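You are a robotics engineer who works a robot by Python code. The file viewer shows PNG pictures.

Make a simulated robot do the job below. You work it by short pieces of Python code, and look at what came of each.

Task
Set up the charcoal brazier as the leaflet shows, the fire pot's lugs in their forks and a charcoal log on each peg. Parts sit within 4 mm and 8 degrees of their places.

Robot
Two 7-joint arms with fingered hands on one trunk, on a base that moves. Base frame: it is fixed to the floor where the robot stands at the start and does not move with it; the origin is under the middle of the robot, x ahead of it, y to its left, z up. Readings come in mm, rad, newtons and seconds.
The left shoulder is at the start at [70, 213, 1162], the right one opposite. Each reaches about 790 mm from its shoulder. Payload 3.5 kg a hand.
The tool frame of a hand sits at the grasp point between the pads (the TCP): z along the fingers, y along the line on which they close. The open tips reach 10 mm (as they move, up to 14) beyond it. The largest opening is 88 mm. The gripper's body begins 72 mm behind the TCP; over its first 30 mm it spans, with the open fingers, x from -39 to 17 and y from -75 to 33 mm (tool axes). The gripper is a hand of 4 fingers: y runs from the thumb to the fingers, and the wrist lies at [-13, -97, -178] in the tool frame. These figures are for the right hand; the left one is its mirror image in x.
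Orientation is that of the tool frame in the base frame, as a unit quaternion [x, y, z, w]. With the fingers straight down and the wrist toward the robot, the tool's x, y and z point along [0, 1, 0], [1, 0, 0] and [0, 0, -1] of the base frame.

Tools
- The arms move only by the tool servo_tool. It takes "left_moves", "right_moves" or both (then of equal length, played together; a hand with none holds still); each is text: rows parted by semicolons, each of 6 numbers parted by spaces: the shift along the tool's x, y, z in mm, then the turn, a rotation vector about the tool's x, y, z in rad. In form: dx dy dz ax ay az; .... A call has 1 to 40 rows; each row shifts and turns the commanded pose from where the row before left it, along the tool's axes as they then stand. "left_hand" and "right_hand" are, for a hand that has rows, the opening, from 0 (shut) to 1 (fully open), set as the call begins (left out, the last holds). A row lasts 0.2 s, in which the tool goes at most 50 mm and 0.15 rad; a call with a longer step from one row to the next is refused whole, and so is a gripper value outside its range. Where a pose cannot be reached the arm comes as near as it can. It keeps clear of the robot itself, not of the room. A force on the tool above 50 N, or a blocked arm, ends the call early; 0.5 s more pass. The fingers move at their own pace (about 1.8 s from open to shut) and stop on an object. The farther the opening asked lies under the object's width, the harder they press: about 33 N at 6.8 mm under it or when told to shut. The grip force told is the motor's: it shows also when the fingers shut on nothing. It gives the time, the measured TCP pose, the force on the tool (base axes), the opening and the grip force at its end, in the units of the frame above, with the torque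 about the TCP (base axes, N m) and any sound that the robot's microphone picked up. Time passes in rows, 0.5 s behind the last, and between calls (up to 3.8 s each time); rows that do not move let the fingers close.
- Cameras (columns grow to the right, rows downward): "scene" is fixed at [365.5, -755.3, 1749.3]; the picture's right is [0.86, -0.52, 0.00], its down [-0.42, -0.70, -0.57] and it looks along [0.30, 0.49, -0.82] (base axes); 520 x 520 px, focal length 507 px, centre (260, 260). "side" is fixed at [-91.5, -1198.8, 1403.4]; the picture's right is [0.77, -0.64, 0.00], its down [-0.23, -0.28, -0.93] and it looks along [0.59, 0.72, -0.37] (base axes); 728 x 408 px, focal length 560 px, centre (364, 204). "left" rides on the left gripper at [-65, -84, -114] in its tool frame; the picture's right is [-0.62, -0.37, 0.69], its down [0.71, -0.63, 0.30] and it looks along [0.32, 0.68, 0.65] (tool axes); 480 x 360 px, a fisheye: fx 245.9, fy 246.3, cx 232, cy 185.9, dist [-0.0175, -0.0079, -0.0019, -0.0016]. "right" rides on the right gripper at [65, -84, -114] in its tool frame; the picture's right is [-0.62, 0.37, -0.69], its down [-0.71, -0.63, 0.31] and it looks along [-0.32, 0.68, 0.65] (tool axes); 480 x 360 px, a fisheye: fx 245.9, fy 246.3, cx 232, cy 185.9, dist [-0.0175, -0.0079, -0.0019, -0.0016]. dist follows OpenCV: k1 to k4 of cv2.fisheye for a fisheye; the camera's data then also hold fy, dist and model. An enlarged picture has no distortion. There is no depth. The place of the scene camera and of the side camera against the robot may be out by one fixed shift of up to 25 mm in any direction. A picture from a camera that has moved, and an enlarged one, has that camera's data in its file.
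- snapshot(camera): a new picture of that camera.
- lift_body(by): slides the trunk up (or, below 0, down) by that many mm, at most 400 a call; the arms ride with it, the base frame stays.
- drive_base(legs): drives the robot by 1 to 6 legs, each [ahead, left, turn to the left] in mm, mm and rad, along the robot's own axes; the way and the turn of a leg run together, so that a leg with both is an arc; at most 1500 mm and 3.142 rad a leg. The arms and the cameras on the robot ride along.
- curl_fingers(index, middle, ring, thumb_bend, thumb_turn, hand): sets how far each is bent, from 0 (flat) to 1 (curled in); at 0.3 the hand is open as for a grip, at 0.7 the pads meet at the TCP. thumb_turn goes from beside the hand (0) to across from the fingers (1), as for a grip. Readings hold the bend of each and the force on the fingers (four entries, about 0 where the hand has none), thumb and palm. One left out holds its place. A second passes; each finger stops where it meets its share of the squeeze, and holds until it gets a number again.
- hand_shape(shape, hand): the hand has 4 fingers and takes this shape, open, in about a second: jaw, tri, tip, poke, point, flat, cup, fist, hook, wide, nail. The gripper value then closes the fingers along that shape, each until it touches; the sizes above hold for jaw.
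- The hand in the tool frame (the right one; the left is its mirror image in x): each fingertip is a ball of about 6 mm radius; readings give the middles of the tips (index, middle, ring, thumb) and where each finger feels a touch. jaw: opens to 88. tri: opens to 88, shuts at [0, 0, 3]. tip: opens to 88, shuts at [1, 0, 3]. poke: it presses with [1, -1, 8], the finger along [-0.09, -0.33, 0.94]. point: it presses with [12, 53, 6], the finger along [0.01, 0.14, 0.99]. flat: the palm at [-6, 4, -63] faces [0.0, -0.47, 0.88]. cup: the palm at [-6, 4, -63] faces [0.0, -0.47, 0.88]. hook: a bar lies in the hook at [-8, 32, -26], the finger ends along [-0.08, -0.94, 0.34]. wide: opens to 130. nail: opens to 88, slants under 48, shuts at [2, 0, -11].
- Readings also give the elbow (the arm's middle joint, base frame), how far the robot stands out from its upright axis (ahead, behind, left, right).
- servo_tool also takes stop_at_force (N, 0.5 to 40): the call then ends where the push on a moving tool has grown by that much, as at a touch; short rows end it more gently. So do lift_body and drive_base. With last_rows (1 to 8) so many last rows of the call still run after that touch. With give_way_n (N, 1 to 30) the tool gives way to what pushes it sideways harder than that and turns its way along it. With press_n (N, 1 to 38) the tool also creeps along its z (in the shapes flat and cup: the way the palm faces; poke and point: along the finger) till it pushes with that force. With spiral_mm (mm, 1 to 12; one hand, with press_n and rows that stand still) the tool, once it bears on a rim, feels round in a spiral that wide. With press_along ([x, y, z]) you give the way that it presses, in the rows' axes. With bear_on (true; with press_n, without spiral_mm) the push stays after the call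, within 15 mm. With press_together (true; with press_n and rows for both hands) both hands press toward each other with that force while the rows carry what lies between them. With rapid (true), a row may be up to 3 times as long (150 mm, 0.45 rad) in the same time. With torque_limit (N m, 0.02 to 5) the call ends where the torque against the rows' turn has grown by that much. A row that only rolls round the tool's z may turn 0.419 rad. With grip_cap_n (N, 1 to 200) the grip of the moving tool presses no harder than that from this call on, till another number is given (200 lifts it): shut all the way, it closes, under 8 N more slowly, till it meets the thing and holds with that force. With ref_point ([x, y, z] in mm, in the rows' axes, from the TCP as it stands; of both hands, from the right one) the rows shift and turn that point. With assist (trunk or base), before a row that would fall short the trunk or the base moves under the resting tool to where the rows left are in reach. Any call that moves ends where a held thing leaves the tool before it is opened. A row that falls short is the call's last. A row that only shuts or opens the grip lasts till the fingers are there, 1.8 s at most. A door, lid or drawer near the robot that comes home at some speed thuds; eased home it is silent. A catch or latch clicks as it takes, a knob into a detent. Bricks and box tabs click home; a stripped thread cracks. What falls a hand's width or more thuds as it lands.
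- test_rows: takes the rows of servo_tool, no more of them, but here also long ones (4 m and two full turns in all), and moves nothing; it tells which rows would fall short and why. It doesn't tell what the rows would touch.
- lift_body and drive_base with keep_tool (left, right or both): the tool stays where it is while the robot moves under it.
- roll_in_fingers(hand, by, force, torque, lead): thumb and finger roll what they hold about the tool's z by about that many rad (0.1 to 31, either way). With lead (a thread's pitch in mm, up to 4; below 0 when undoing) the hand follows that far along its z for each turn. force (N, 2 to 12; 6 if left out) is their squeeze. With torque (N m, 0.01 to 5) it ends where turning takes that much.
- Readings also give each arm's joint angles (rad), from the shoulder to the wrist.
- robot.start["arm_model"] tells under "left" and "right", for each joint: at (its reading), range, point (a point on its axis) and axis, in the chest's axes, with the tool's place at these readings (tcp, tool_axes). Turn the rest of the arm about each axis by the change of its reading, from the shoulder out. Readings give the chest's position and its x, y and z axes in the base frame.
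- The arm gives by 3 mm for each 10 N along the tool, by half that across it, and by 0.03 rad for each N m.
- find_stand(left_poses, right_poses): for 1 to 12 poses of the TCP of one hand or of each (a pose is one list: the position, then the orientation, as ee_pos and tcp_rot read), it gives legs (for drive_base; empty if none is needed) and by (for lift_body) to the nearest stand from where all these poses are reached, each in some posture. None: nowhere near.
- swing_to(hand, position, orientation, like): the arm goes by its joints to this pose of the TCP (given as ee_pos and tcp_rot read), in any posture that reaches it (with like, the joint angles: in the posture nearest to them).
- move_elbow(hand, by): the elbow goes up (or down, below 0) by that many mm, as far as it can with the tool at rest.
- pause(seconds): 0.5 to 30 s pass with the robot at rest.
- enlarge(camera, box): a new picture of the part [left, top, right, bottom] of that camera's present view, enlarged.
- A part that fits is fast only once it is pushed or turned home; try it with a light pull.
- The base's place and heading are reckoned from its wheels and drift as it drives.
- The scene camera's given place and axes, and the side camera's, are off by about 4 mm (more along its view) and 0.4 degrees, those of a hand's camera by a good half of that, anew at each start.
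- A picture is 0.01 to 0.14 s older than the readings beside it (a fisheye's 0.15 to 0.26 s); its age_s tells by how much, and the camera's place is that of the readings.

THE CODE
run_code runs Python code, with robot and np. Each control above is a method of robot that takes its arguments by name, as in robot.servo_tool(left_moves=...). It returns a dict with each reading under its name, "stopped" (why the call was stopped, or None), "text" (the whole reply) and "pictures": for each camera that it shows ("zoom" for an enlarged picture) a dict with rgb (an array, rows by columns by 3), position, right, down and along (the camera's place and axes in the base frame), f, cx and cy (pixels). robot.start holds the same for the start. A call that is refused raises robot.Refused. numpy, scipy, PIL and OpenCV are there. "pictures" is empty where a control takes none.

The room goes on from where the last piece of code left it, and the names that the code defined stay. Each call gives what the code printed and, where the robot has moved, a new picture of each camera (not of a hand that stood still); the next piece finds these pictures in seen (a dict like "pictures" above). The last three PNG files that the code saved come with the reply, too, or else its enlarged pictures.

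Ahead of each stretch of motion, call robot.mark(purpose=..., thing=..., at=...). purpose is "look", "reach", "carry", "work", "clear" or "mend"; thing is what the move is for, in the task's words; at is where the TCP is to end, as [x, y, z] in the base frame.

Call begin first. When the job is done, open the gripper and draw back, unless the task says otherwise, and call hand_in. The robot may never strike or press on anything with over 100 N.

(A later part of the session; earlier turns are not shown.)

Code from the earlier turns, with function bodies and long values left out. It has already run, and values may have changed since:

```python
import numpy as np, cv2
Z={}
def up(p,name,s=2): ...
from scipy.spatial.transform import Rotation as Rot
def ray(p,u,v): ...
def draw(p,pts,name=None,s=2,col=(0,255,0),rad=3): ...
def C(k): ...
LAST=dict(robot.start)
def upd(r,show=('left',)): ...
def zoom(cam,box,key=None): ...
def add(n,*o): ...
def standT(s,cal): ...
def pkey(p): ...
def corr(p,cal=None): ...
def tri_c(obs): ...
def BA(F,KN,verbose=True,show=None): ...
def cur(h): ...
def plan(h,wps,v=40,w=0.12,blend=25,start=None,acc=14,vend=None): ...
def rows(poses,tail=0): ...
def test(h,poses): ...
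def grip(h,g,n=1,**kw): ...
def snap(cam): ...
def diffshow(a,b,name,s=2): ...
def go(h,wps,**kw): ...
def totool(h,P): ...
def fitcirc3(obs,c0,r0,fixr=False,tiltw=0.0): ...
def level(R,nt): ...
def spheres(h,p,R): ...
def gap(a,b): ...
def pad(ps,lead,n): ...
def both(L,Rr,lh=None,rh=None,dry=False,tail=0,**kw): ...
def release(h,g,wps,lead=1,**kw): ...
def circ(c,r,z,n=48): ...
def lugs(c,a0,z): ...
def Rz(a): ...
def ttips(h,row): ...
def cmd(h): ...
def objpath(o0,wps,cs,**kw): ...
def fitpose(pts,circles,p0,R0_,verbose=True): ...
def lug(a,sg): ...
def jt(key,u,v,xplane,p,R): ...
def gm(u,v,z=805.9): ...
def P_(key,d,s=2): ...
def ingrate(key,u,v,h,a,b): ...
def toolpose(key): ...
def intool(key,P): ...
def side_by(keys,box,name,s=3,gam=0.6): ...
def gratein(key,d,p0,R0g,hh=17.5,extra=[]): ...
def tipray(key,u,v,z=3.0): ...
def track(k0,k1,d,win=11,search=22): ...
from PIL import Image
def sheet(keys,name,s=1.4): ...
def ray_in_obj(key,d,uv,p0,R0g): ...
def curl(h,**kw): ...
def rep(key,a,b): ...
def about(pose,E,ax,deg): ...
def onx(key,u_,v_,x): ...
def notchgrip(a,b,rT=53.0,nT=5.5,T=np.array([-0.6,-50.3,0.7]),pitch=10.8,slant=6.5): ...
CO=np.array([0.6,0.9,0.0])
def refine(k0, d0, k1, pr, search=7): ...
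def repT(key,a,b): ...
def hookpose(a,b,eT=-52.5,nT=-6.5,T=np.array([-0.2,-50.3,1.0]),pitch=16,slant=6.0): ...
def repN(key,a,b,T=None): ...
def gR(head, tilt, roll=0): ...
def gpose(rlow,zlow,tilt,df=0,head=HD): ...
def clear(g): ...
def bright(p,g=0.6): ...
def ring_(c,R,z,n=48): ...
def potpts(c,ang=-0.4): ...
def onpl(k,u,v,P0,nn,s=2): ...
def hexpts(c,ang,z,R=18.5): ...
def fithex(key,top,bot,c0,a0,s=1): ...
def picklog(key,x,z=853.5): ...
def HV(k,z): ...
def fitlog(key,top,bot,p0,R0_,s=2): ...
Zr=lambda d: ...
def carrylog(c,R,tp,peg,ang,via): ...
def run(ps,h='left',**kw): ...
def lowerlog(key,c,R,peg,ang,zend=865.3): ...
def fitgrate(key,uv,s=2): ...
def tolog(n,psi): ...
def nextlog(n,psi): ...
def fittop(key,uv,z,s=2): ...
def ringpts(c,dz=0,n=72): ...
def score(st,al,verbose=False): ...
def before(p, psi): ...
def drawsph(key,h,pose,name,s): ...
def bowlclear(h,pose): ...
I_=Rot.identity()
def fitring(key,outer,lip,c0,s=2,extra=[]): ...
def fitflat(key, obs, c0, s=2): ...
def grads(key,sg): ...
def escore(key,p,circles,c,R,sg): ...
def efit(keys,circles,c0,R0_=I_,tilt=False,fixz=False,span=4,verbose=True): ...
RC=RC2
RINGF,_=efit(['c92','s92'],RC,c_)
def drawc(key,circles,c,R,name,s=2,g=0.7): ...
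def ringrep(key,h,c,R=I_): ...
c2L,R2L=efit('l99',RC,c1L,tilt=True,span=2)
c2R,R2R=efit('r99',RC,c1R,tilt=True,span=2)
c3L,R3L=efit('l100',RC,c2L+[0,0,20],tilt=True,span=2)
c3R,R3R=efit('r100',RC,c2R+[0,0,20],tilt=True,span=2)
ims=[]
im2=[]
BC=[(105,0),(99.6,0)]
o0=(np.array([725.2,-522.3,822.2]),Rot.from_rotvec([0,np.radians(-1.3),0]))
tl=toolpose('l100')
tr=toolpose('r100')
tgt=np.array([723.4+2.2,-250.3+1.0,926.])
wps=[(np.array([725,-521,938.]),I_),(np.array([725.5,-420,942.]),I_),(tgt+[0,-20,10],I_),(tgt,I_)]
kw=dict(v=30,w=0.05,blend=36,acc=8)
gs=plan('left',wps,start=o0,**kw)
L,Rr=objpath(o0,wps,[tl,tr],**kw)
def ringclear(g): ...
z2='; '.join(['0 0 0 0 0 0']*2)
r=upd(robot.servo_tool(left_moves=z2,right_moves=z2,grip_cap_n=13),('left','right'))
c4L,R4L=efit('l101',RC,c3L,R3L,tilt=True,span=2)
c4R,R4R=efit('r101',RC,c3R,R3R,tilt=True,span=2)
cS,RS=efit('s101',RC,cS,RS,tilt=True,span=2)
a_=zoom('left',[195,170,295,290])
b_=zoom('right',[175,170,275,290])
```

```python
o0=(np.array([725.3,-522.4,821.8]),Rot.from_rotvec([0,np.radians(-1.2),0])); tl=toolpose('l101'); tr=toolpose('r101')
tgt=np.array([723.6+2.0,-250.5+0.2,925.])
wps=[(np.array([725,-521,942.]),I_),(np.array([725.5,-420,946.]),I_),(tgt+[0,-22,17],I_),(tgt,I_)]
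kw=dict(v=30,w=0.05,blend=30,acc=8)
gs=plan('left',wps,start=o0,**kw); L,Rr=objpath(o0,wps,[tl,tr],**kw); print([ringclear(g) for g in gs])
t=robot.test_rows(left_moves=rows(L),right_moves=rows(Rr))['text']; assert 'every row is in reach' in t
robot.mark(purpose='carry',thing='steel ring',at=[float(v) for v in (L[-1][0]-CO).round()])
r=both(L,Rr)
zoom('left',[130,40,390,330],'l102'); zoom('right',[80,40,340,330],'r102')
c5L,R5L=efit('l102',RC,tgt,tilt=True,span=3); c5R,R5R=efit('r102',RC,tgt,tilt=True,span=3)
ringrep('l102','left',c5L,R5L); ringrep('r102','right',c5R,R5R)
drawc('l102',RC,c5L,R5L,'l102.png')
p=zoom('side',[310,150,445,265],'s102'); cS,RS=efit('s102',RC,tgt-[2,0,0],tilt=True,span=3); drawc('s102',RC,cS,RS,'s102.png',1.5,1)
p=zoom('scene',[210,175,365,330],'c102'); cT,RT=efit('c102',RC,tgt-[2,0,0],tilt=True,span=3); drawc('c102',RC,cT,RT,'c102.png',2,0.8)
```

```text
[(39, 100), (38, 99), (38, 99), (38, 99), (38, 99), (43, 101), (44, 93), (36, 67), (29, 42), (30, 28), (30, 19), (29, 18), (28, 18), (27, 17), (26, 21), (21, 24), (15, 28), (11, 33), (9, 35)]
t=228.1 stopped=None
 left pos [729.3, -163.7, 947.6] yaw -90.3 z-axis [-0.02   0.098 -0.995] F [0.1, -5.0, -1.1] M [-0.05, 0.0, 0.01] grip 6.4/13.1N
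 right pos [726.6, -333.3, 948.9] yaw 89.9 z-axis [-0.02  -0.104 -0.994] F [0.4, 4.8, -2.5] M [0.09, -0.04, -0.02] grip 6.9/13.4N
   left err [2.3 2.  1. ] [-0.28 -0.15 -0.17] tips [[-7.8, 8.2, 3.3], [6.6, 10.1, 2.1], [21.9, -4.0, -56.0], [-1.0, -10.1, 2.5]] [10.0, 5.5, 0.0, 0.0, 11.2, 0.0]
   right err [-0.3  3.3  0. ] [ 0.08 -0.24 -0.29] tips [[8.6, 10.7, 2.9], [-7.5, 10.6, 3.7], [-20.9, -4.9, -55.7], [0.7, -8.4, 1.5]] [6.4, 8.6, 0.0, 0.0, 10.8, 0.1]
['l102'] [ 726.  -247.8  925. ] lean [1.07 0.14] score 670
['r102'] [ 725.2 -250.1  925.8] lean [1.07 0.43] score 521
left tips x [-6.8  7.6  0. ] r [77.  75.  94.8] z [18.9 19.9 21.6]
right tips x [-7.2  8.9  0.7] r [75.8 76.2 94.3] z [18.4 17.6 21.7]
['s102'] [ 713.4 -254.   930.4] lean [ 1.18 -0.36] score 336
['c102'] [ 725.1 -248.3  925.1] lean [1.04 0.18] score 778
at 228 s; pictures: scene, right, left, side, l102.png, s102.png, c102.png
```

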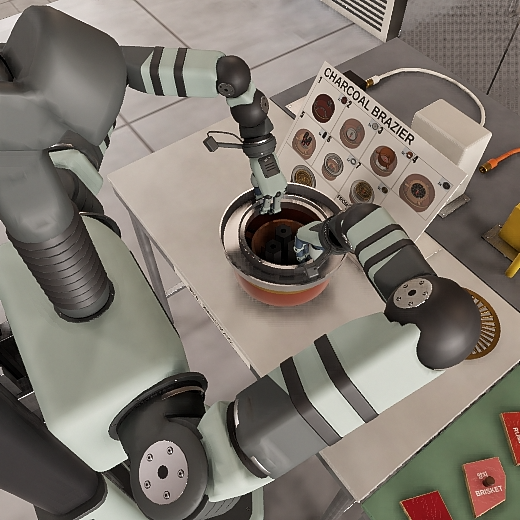

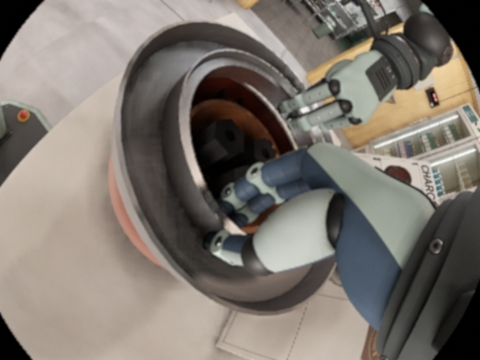

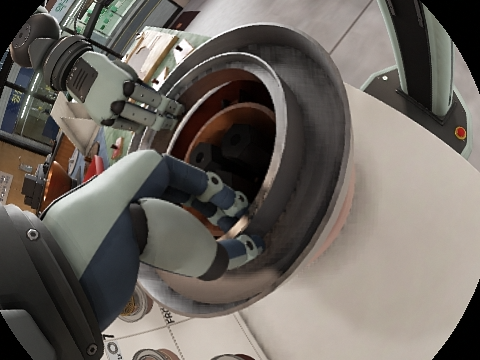

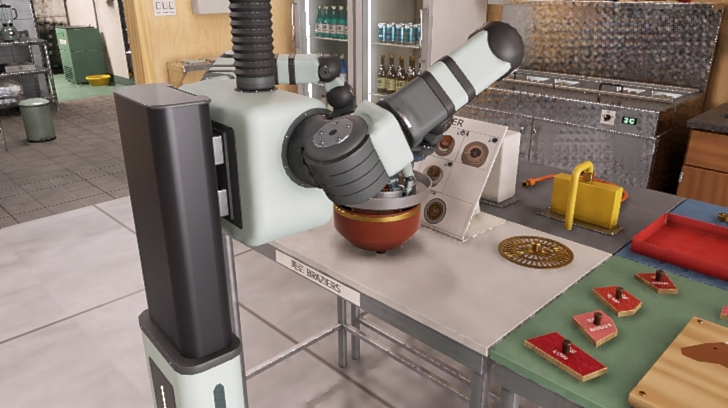

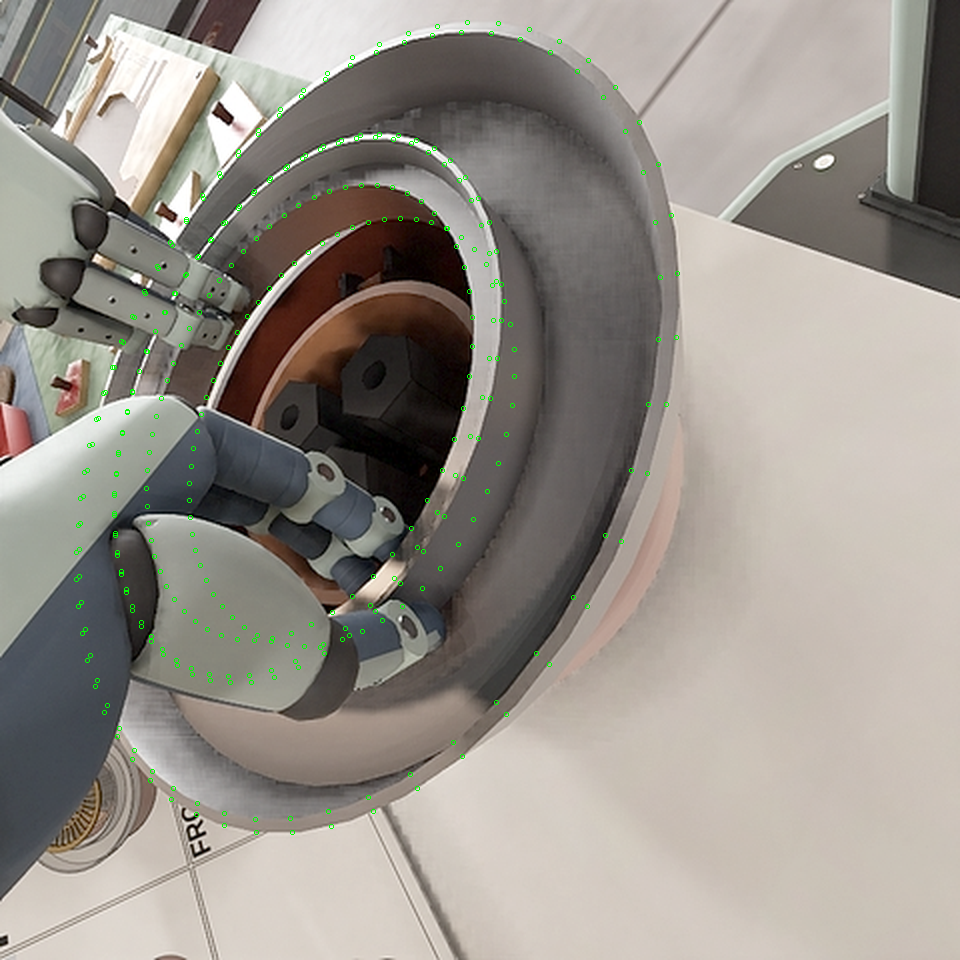

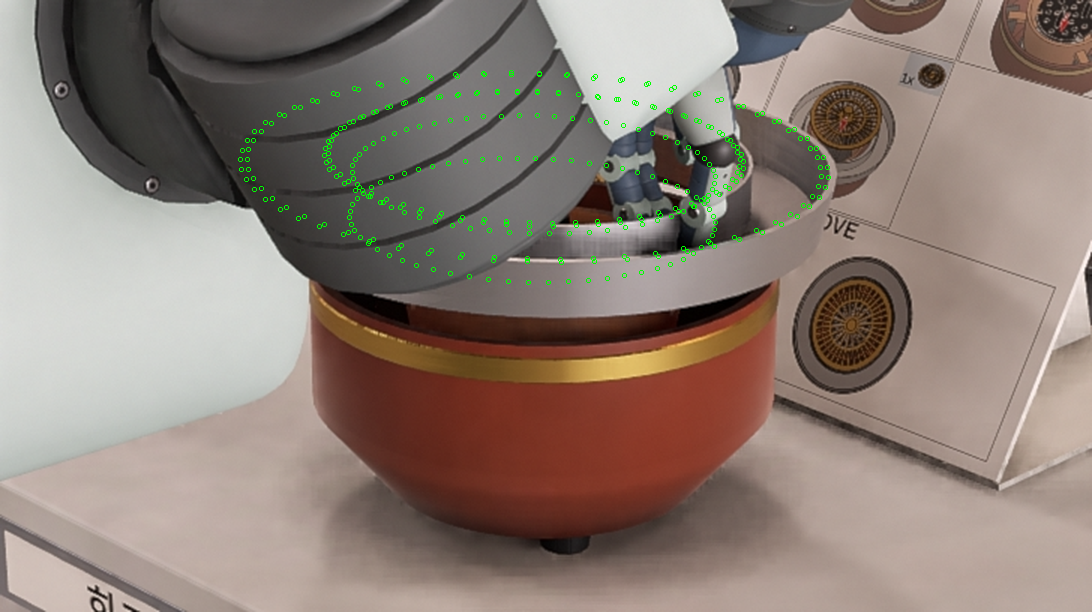

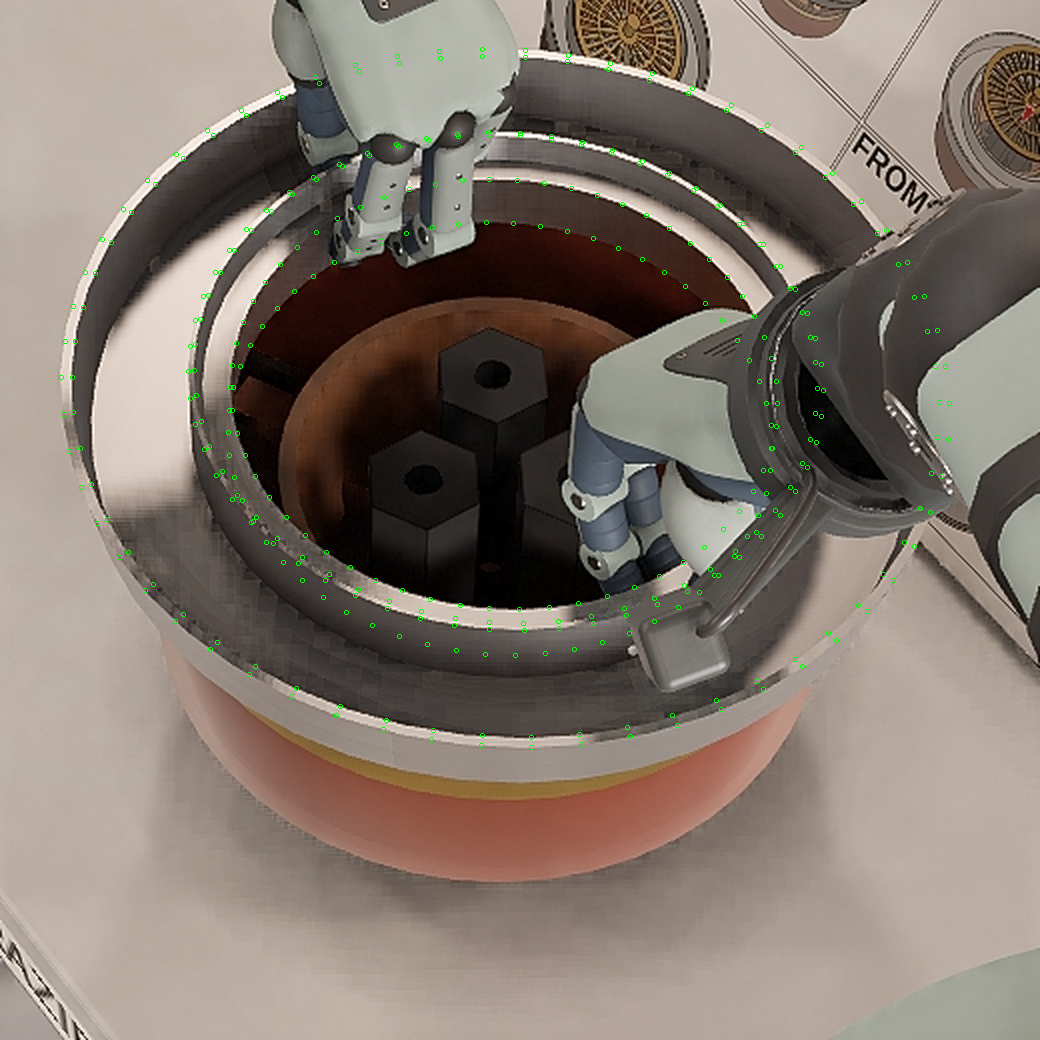

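```python
tl=toolpose('l102'); tr=toolpose('r102'); off=np.array([725.6,-248.9,925.3])-cT
o0=(cT+off,Rot.from_rotvec([np.radians(-0.2),np.radians(1.05),0])); e_=np.array([723.6,-250.5,0])+off
L,Rr=objpath(o0,[(e_+[0,0,918.5],I_),(e_+[0,0,906.5],I_)],[tl,tr],v=4,w=0.02,blend=3,acc=3,vend=1.5)
N=len(L); L=[(p_+[0,-0.8*min(1,i/3),0],R_) for i,(p_,R_) in enumerate(L)]; Rr=[(p_+[0,0.8*min(1,i/3),0],R_) for i,(p_,R_) in enumerate(Rr)]
robot.mark(purpose='carry',thing='steel ring',at=[float(v) for v in (L[-1][0]-CO).round()])
r=both(L,Rr,stop_at_force=6)
zoom('left',[130,40,390,330],'l103'); zoom('right',[80,40,340,330],'r103')
c6L,R6L=efit('l103',RC,e_+[0,0,908],tilt=True,span=3); c6R,R6R=efit('r103',RC,e_+[0,0,908],tilt=True,span=3)
ringrep('l103','left',c6L,R6L); ringrep('r103','right',c6R,R6R)
p=zoom('scene',[210,175,365,330],'c103'); cT,RT=efit('c103',RC,[723.6,-250.5,908],tilt=True,span=3); drawc('c103',RC,cT,RT,'c103.png',2,0.8)
p=zoom('side',[320,175,445,250],'s103'); up(p,'s103.png',1.5)
```

```text
t=229.9 stopped=None
 left pos [726.0, -167.3, 929.8] yaw -90.0 z-axis [-0.004  0.108 -0.994] F [1.5, 0.5, 3.9] M [-0.06, -0.02, 0.05] grip 6.4/13.3N
 right pos [724.9, -335.8, 933.4] yaw 89.9 z-axis [-0.006 -0.1   -0.995] F [0.2, 2.8, 3.6] M [0.06, 0.02, -0.02] grip 7.3/13.0N
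   left err [-0.1 -0.1  0.3] [0.31 0.08 0.09] tips [[-9.1, 8.0, 4.1], [7.5, 9.0, 1.7], [21.9, -4.0, -56.0], [-1.1, -10.6, 1.4]] [10.3, 3.6, 0.0, 0.1, 13.2, 0.1]
   right err [-0.2  1.4  3.4] [ 0.22  0.26 -0.02] tips [[8.0, 9.5, 3.1], [-7.8, 9.5, 2.4], [-20.9, -4.9, -55.7], [0.2, -9.9, 2.3]] [6.3, 8.1, 0.0, 0.0, 12.1, 0.1]
['l103'] [ 724.6 -250.2  909.7] lean [1.3  0.29] score 660
['r103'] [ 723.7 -251.1  910.4] lean [1.13 0.33] score 527
left tips x [-7.7  8.8  0.2] r [76.6 75.4 94.4] z [17.4 20.  22.3]
right tips x [-6.6  9.2  1.2] r [76.5 76.8 95.5] z [17.7 18.6 20.4]
['c103'] [ 722.9 -250.5  909.2] lean [1.37 0.3 ] score 791
at 230 s; pictures: scene, right, left, side, c103.png, s103.png
```

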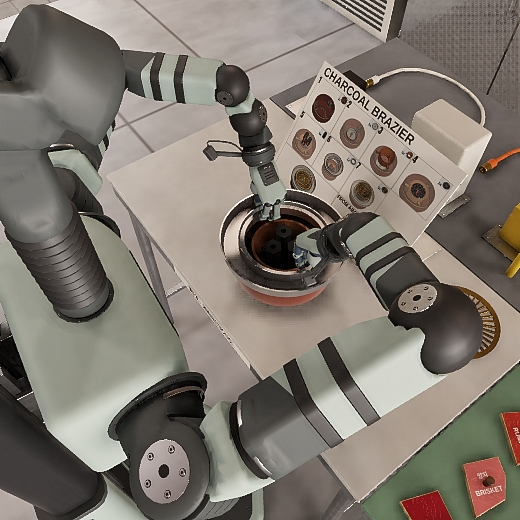

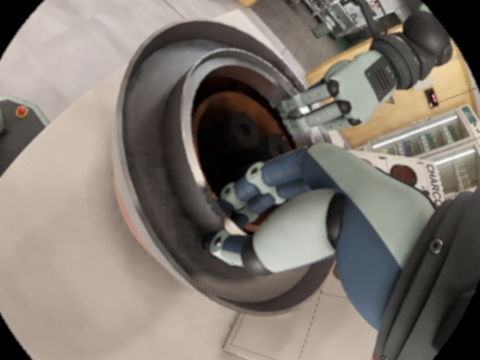

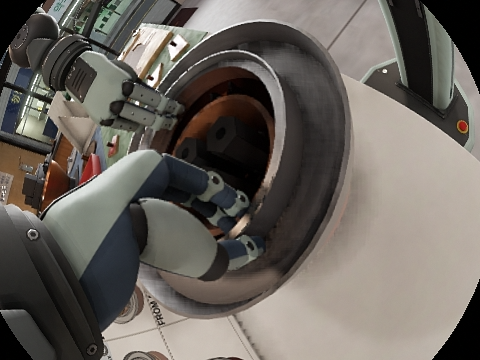

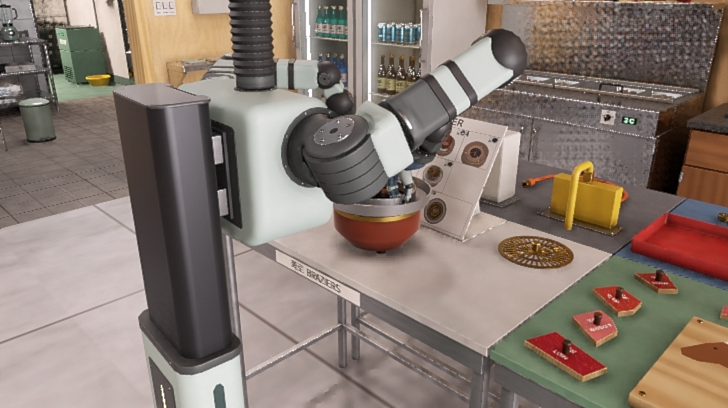

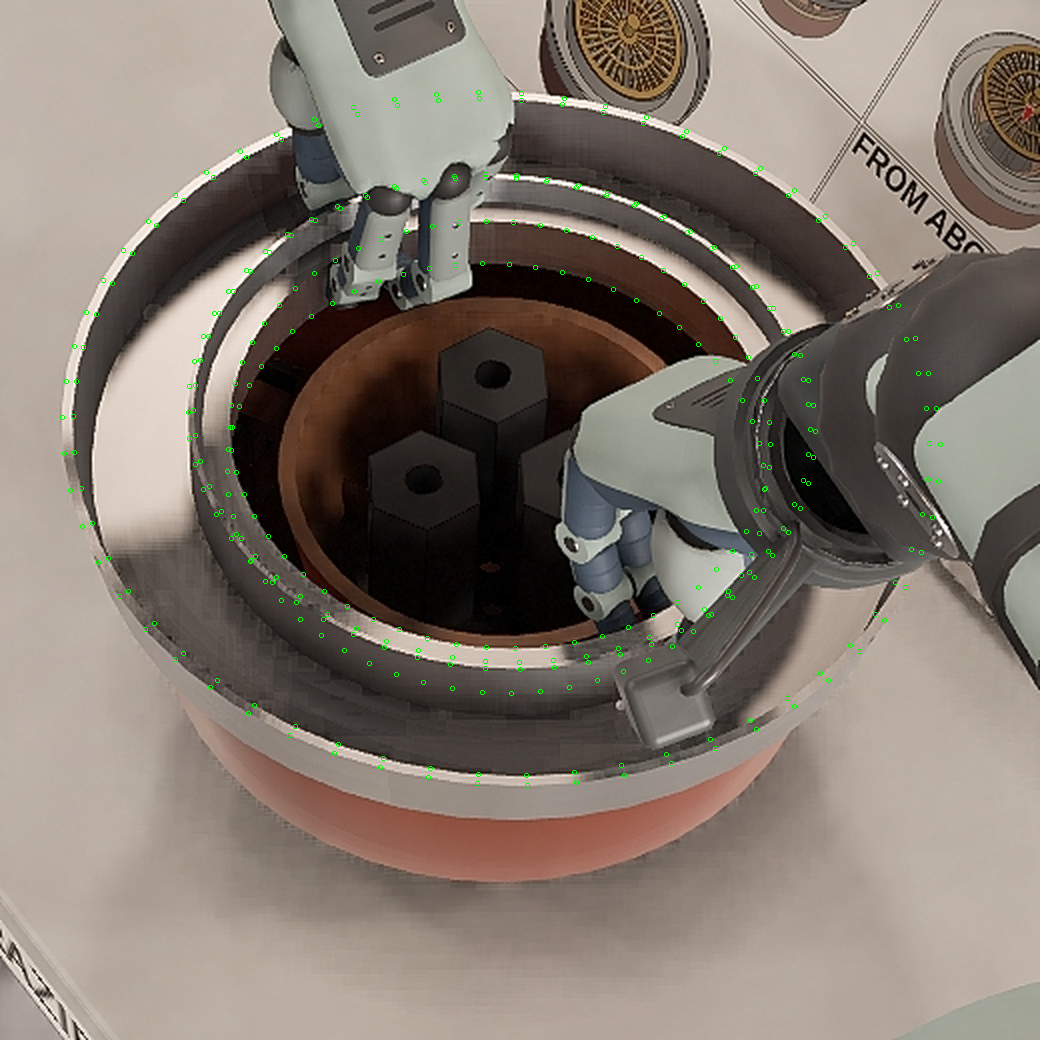

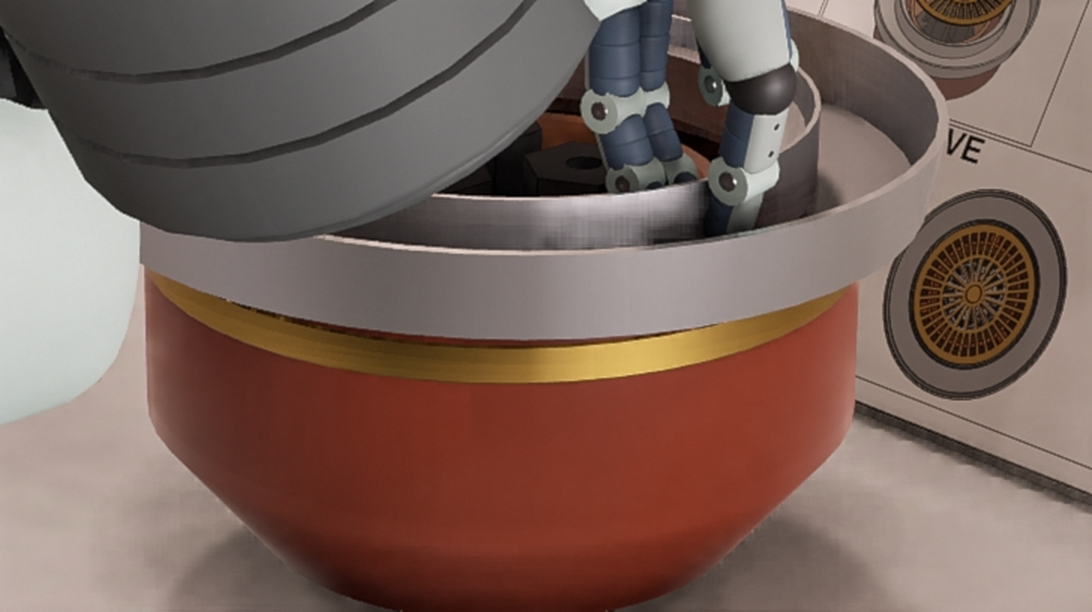

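```python
def oncyl(key,u,v,s,c,R_,far=True):
    p=C(key); d=ray(p,u/s,v/s); o=p['position']; o2=o[:2]-np.array(c[:2]); A_=d[:2]@d[:2]; B_=2*o2@d[:2]; C_=o2@o2-R_**2
    t=(-B_+(1 if far else -1)*np.sqrt(B_*B_-4*A_*C_))/(2*A_); return o+d*t
bc=[723.6,-250.6]
for u,v in ((825,250),(890,328),(160,255),(98,337)):
    P=oncyl('c94',u,v,2,bc,99.6); print(P.round(1),np.degrees(np.arctan2(P[1]-bc[1],P[0]-bc[0])).round(1))
efit(['c94','s86'],BC,[723.6,-250.5,915],tilt=True,span=1)
def crop(key,box,k,g=0.6): 
    im=Image.fromarray(bright(Z[key],g)['rgb']).crop(box); return im.resize((im.width*k,im.height*k),Image.LANCZOS)
A_=crop('s101',(240,170,480,260),5); B_=crop('l101',(100,70,260,170),6); im=Image.new('RGB',(1200,1050)); im.paste(A_,(0,0)); im.paste(B_,(0,450)); im.save('skirt.png')
p=zoom('left',[190,80,270,160],'l103i'); up(bright(p,0.45),'l103i.png',2)
p=zoom('right',[190,80,270,160],'r103i'); up(bright(p,0.45),'r103i.png',2)
```

```text
[ 822.5 -238.7  899.1] 6.9
[ 822.1 -265.4  898.9] -8.5
[ 688.5 -157.4  898.1] 110.7
[ 663.6 -171.1  898.6] 127.0
['c94', 's86'] [ 723.6 -250.5  914.9] lean [0.03 0.05] score 618
at 230 s; pictures: skirt.png, l103i.png, r103i.png
```

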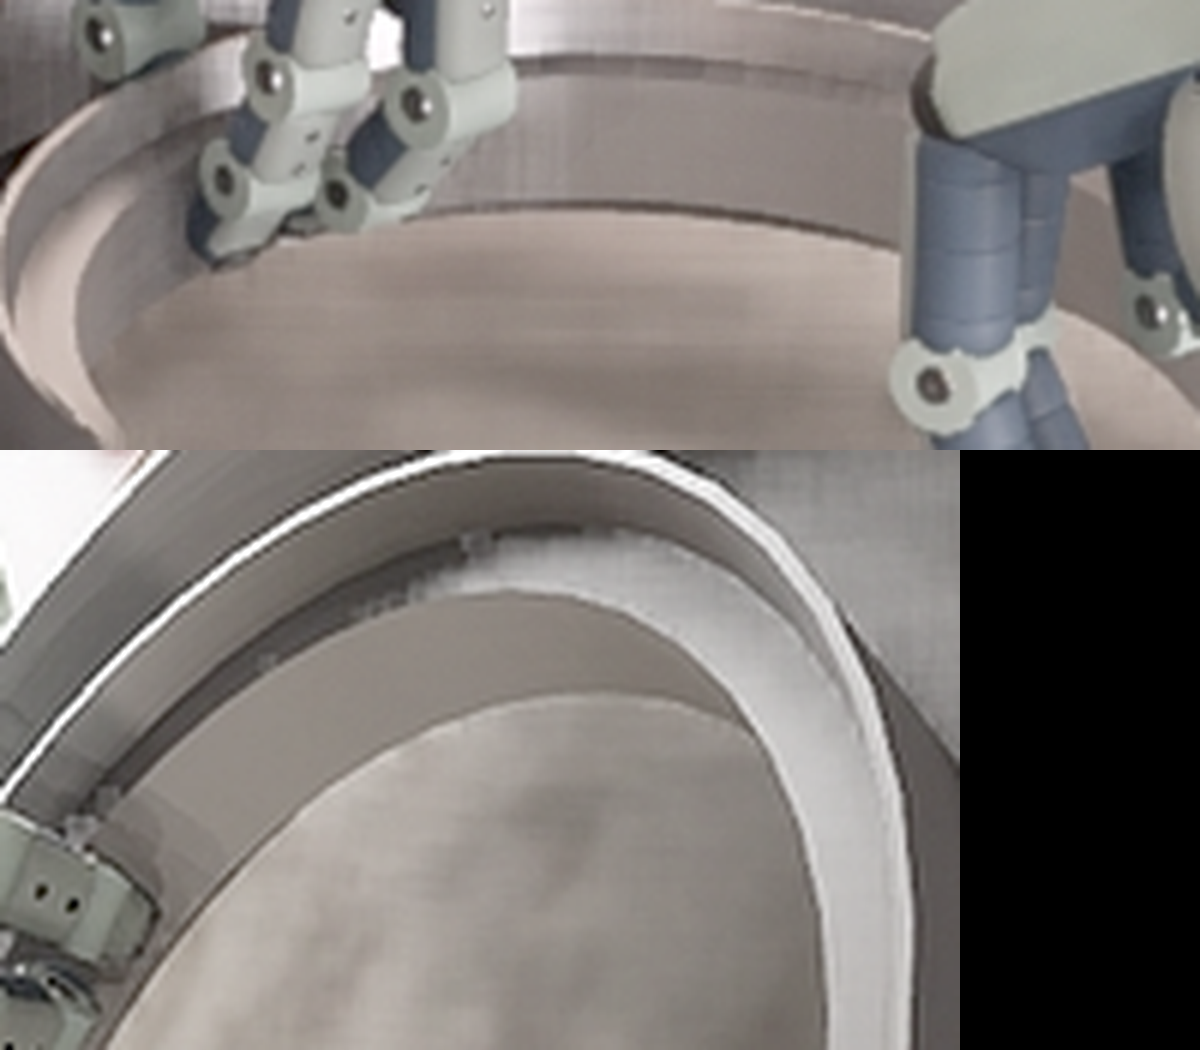

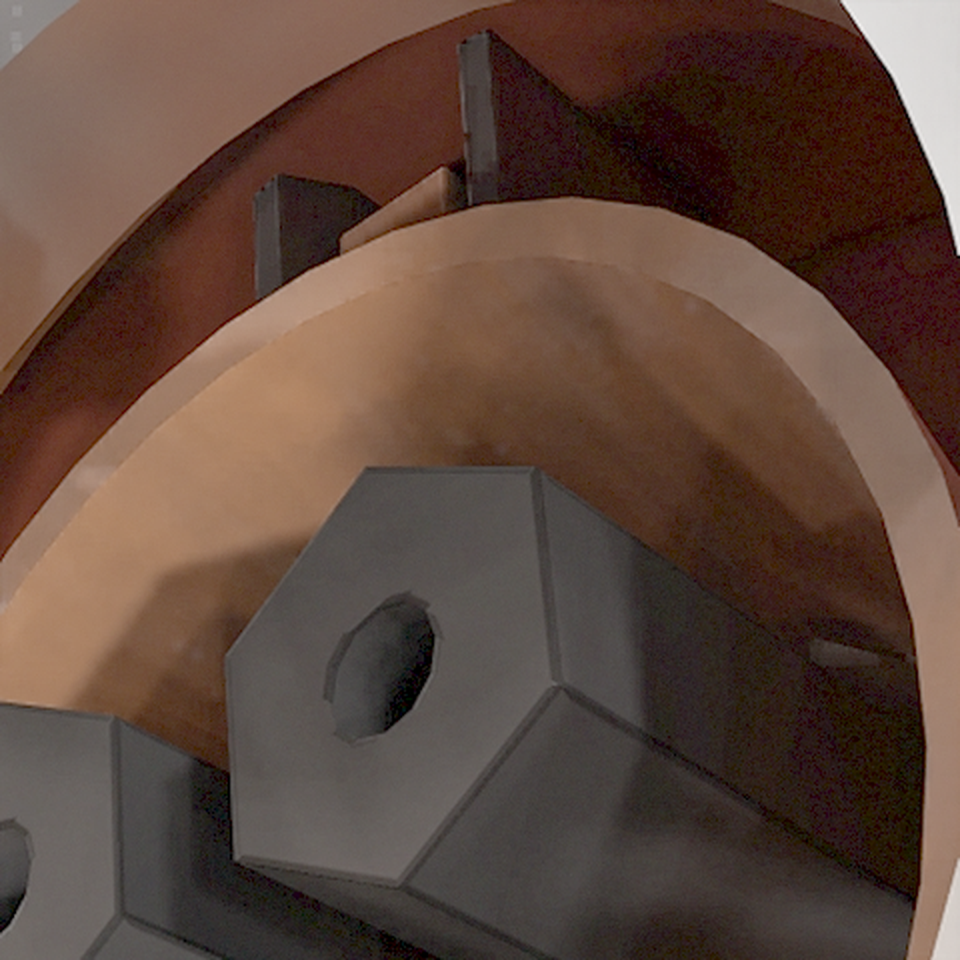

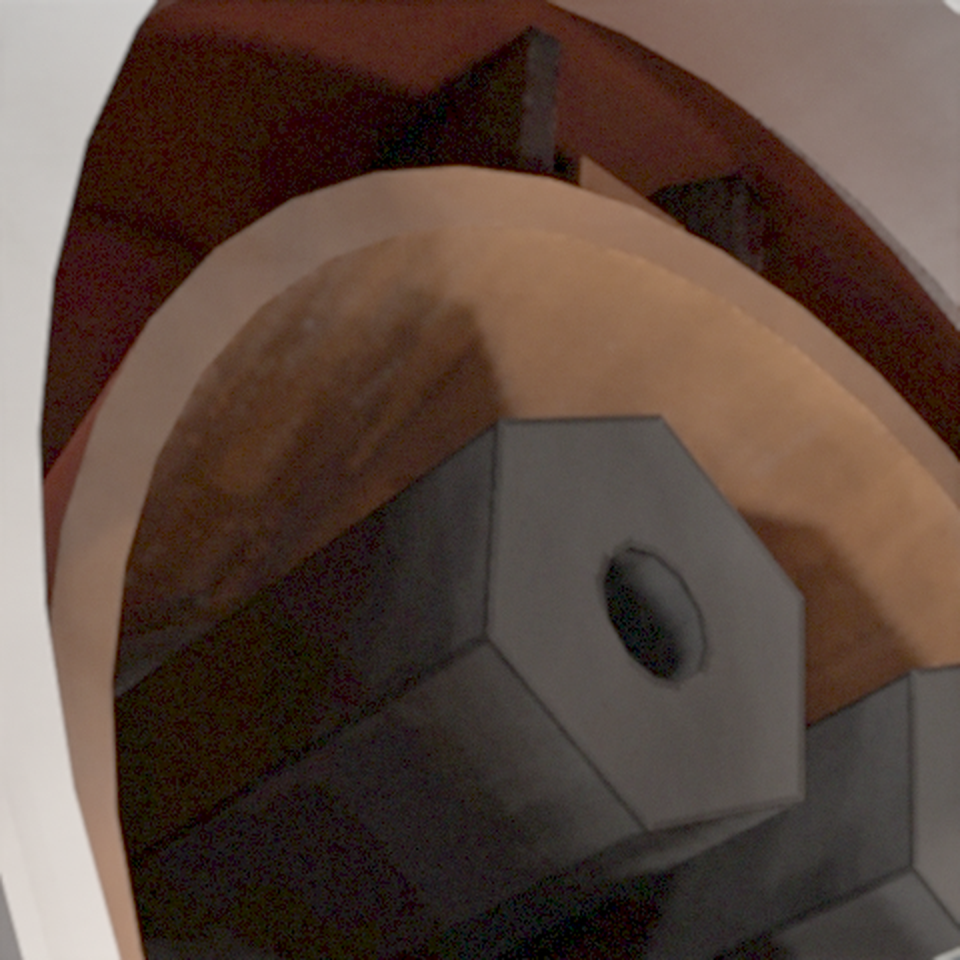

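```python
PC=[(65.3,0),(60.3,0)]
pF,_=efit(['c94','s86'],PC,[723.6,-250.5,915.4],span=2); print('pot - bowl',(pF-[723.6,-250.5,914.9]).round(1))
pl,_=efit(['l103','l103i'],PC,[724.6,-250.2,915.4],span=3); pr_,_=efit(['r103','r103i'],PC,[723.7,-250.5,915.4],span=3)
print('ring - pot: left',(c6L-pl).round(1),'right',(c6R-pr_).round(1))
pc,_=efit(['c103'],PC,pF,span=2,fixz=True); print('scene',(cT-pc).round(1))
cJ,RJ=efit(['c103','s103'],RC+[(124,8)],cT,RT,tilt=True,span=1); print('both fixed',(cJ-[723.6,-250.5,914.9]).round(1))
drawc('s103',RC[:3]+[(124,8)],cJ,RJ,'s103o.png',1.5,1)
print('on table',RINGF)
```

```text
['c94', 's86'] [ 723.7 -249.6  915.3] lean [0. 0.] score 525
pot - bowl [0.1 0.9 0.4]
['l103', 'l103i'] [ 725.3 -247.8  916.5] lean [0. 0.] score 342
['r103', 'r103i'] [ 724.2 -250.5  916. ] lean [0. 0.] score 285
ring - pot: left [-0.7 -2.3 -6.7] right [-0.5 -0.6 -5.7]
['c103'] [ 723.7 -249.4  915.3] lean [0. 0.] score 253
scene [-0.8 -1.1 -6.1]
['c103', 's103'] [ 723.  -250.5  909.2] lean [1.32 0.31] score 1273
both fixed [-0.6  0.  -5.7]
on table [ 723.25681532 -523.73689218  800.61733033]
at 230 s; pictures: s103o.png
```

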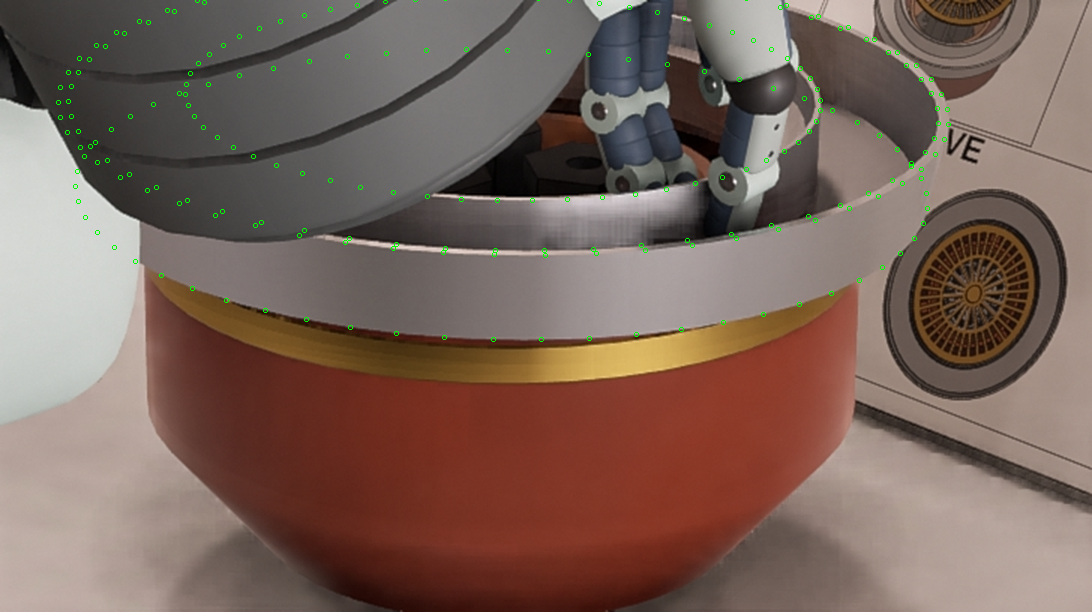

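```python
print(LAST.get('left_touch'),LAST.get('right_touch'))
tl=toolpose('l103'); tr=toolpose('r103'); d_=np.array([1.3,0.6,0.2])
L=[(tl[0]+d_*f,tl[1]) for f in (0,0.5,1,1,1)]; Rr=[(tr[0]+d_*f,tr[1]) for f in (0,0.5,1,1,1)]
robot.mark(purpose='work',thing='steel ring',at=[727,-167,930])
r=both(L,Rr); print(r.get('left_mean force'),r.get('right_mean force'))
p=zoom('scene',[210,175,365,330],'c104'); p=zoom('side',[320,175,445,250],'s104')
cJ,RJ=efit(['c104','s104'],RC+[(124,8)],cJ,RJ,tilt=True,span=2); print('ring - bowl',(cJ-[723.6,-250.5,914.9]).round(1))
drawc('s104',RC[:3]+[(124,8)],cJ,RJ,'s104o.png',1.5,1)
```

```text
[[-9.2, 4.7, 3.5], [7.7, 5.2, 2.4], None, [-2.5, -7.3, 1.4]] [[7.9, 7.5, 4.1], [-6.0, 5.8, 3.6], None, [1.8, -6.2, 2.2]]
t=230.7 stopped=None
 left pos [725.3, -166.2, 929.3] yaw -90.0 z-axis [-0.008  0.11  -0.994] F [-0.6, -0.7, -1.7] M [-0.09, -0.01, 0.03] grip 6.4/13.1N
 right pos [725.4, -335.2, 931.0] yaw 89.9 z-axis [-0.01  -0.102 -0.995] F [-1.2, -0.7, -0.9] M [0.02, 0.04, 0.03] grip 7.3/13.0N
   left err [-2.9  0.5 -2.6] [0.24 0.37 0.09] tips [[-6.1, 8.8, 4.1], [7.3, 10.1, 2.9], [21.9, -4.0, -56.0], [-1.1, -10.6, 1.4]] [8.8, 4.2, 0.0, 0.0, 12.5, 0.0]
   right err [-1.3  0.6 -1.8] [-0.08  0.26 -0.08] tips [[8.0, 9.5, 3.1], [-7.8, 9.5, 2.4], [-20.9, -4.9, -55.7], [0.2, -9.9, 2.3]] [5.4, 7.0, 0.0, 0.0, 12.4, 0.0]
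[-0.69, -0.72, -1.38] [0.0, 0.76, -1.47]
['c104', 's104'] [ 724.  -250.3  906.8] lean [0.   0.09] score 1299
ring - bowl [ 0.4  0.2 -8.1]
at 231 s; pictures: scene, side, s104o.png
```

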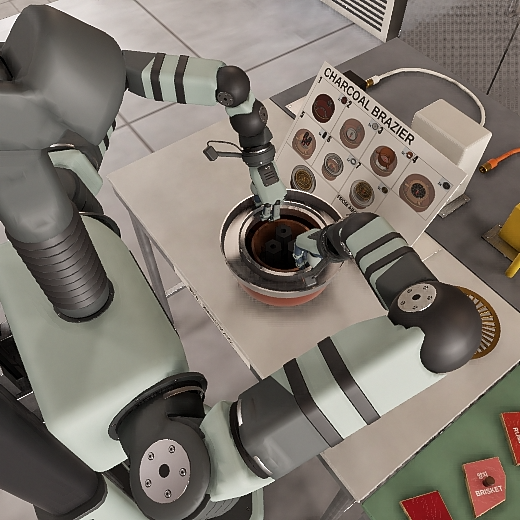

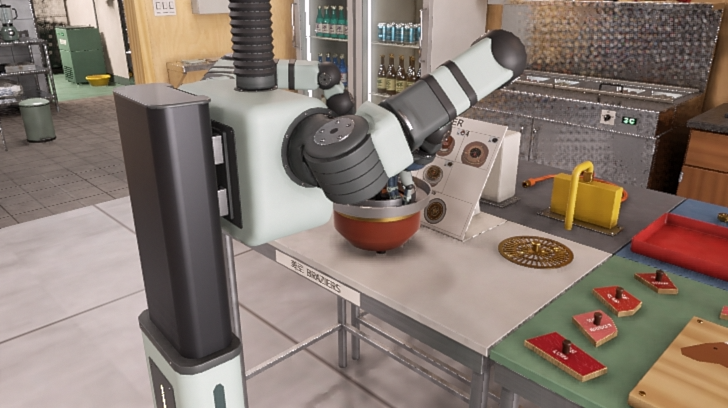

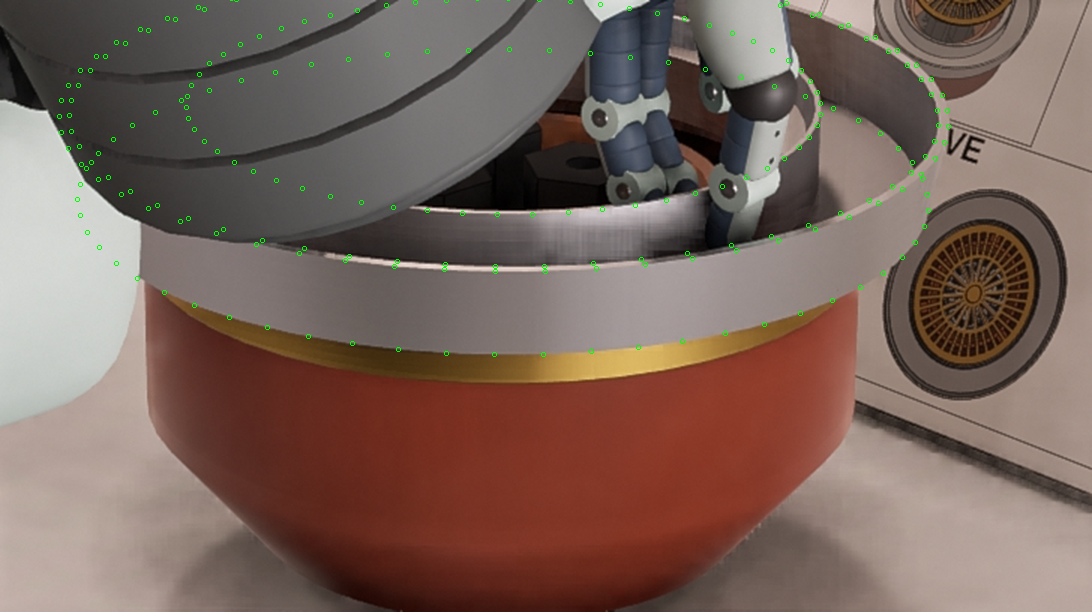

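```python
p=zoom('side',[490,225,582,277],'s105'); p=zoom('side',[524,236,548,256],'s105k'); up(p,'s105k.png',1.5)
GC=[(85.8,4),(85.8,0)]
print([ (k,Z[k]['cam']) for k in ('s_grill','r1_grill')])
up(Z['s_grill'],'sgrill.png',2)
gF,_=efit(['s105','s_grill'],[(85.8,4)],[973,-534.6,800],span=3)
P=C('s105k'); 
pts=[[gF[0],gF[1],z] for z in (800,805,810,815,820,825,830)]
rt=P['right']*[1,1,0]; rt/=np.linalg.norm(rt)
pts+= [np.array([gF[0],gF[1],z])+rt*s_ for z in (810,815,820,825) for s_ in (-8,8,-11,11)]
draw(P,pts,'s105o.png',1.5)
```

```text
[('s_grill', 'scene'), ('r1_grill', 'right')]
['s105', 's_grill'] [ 972.1 -535.2  800.3] lean [0. 0.] score 250
at 231 s; pictures: s105k.png, sgrill.png, s105o.png
```

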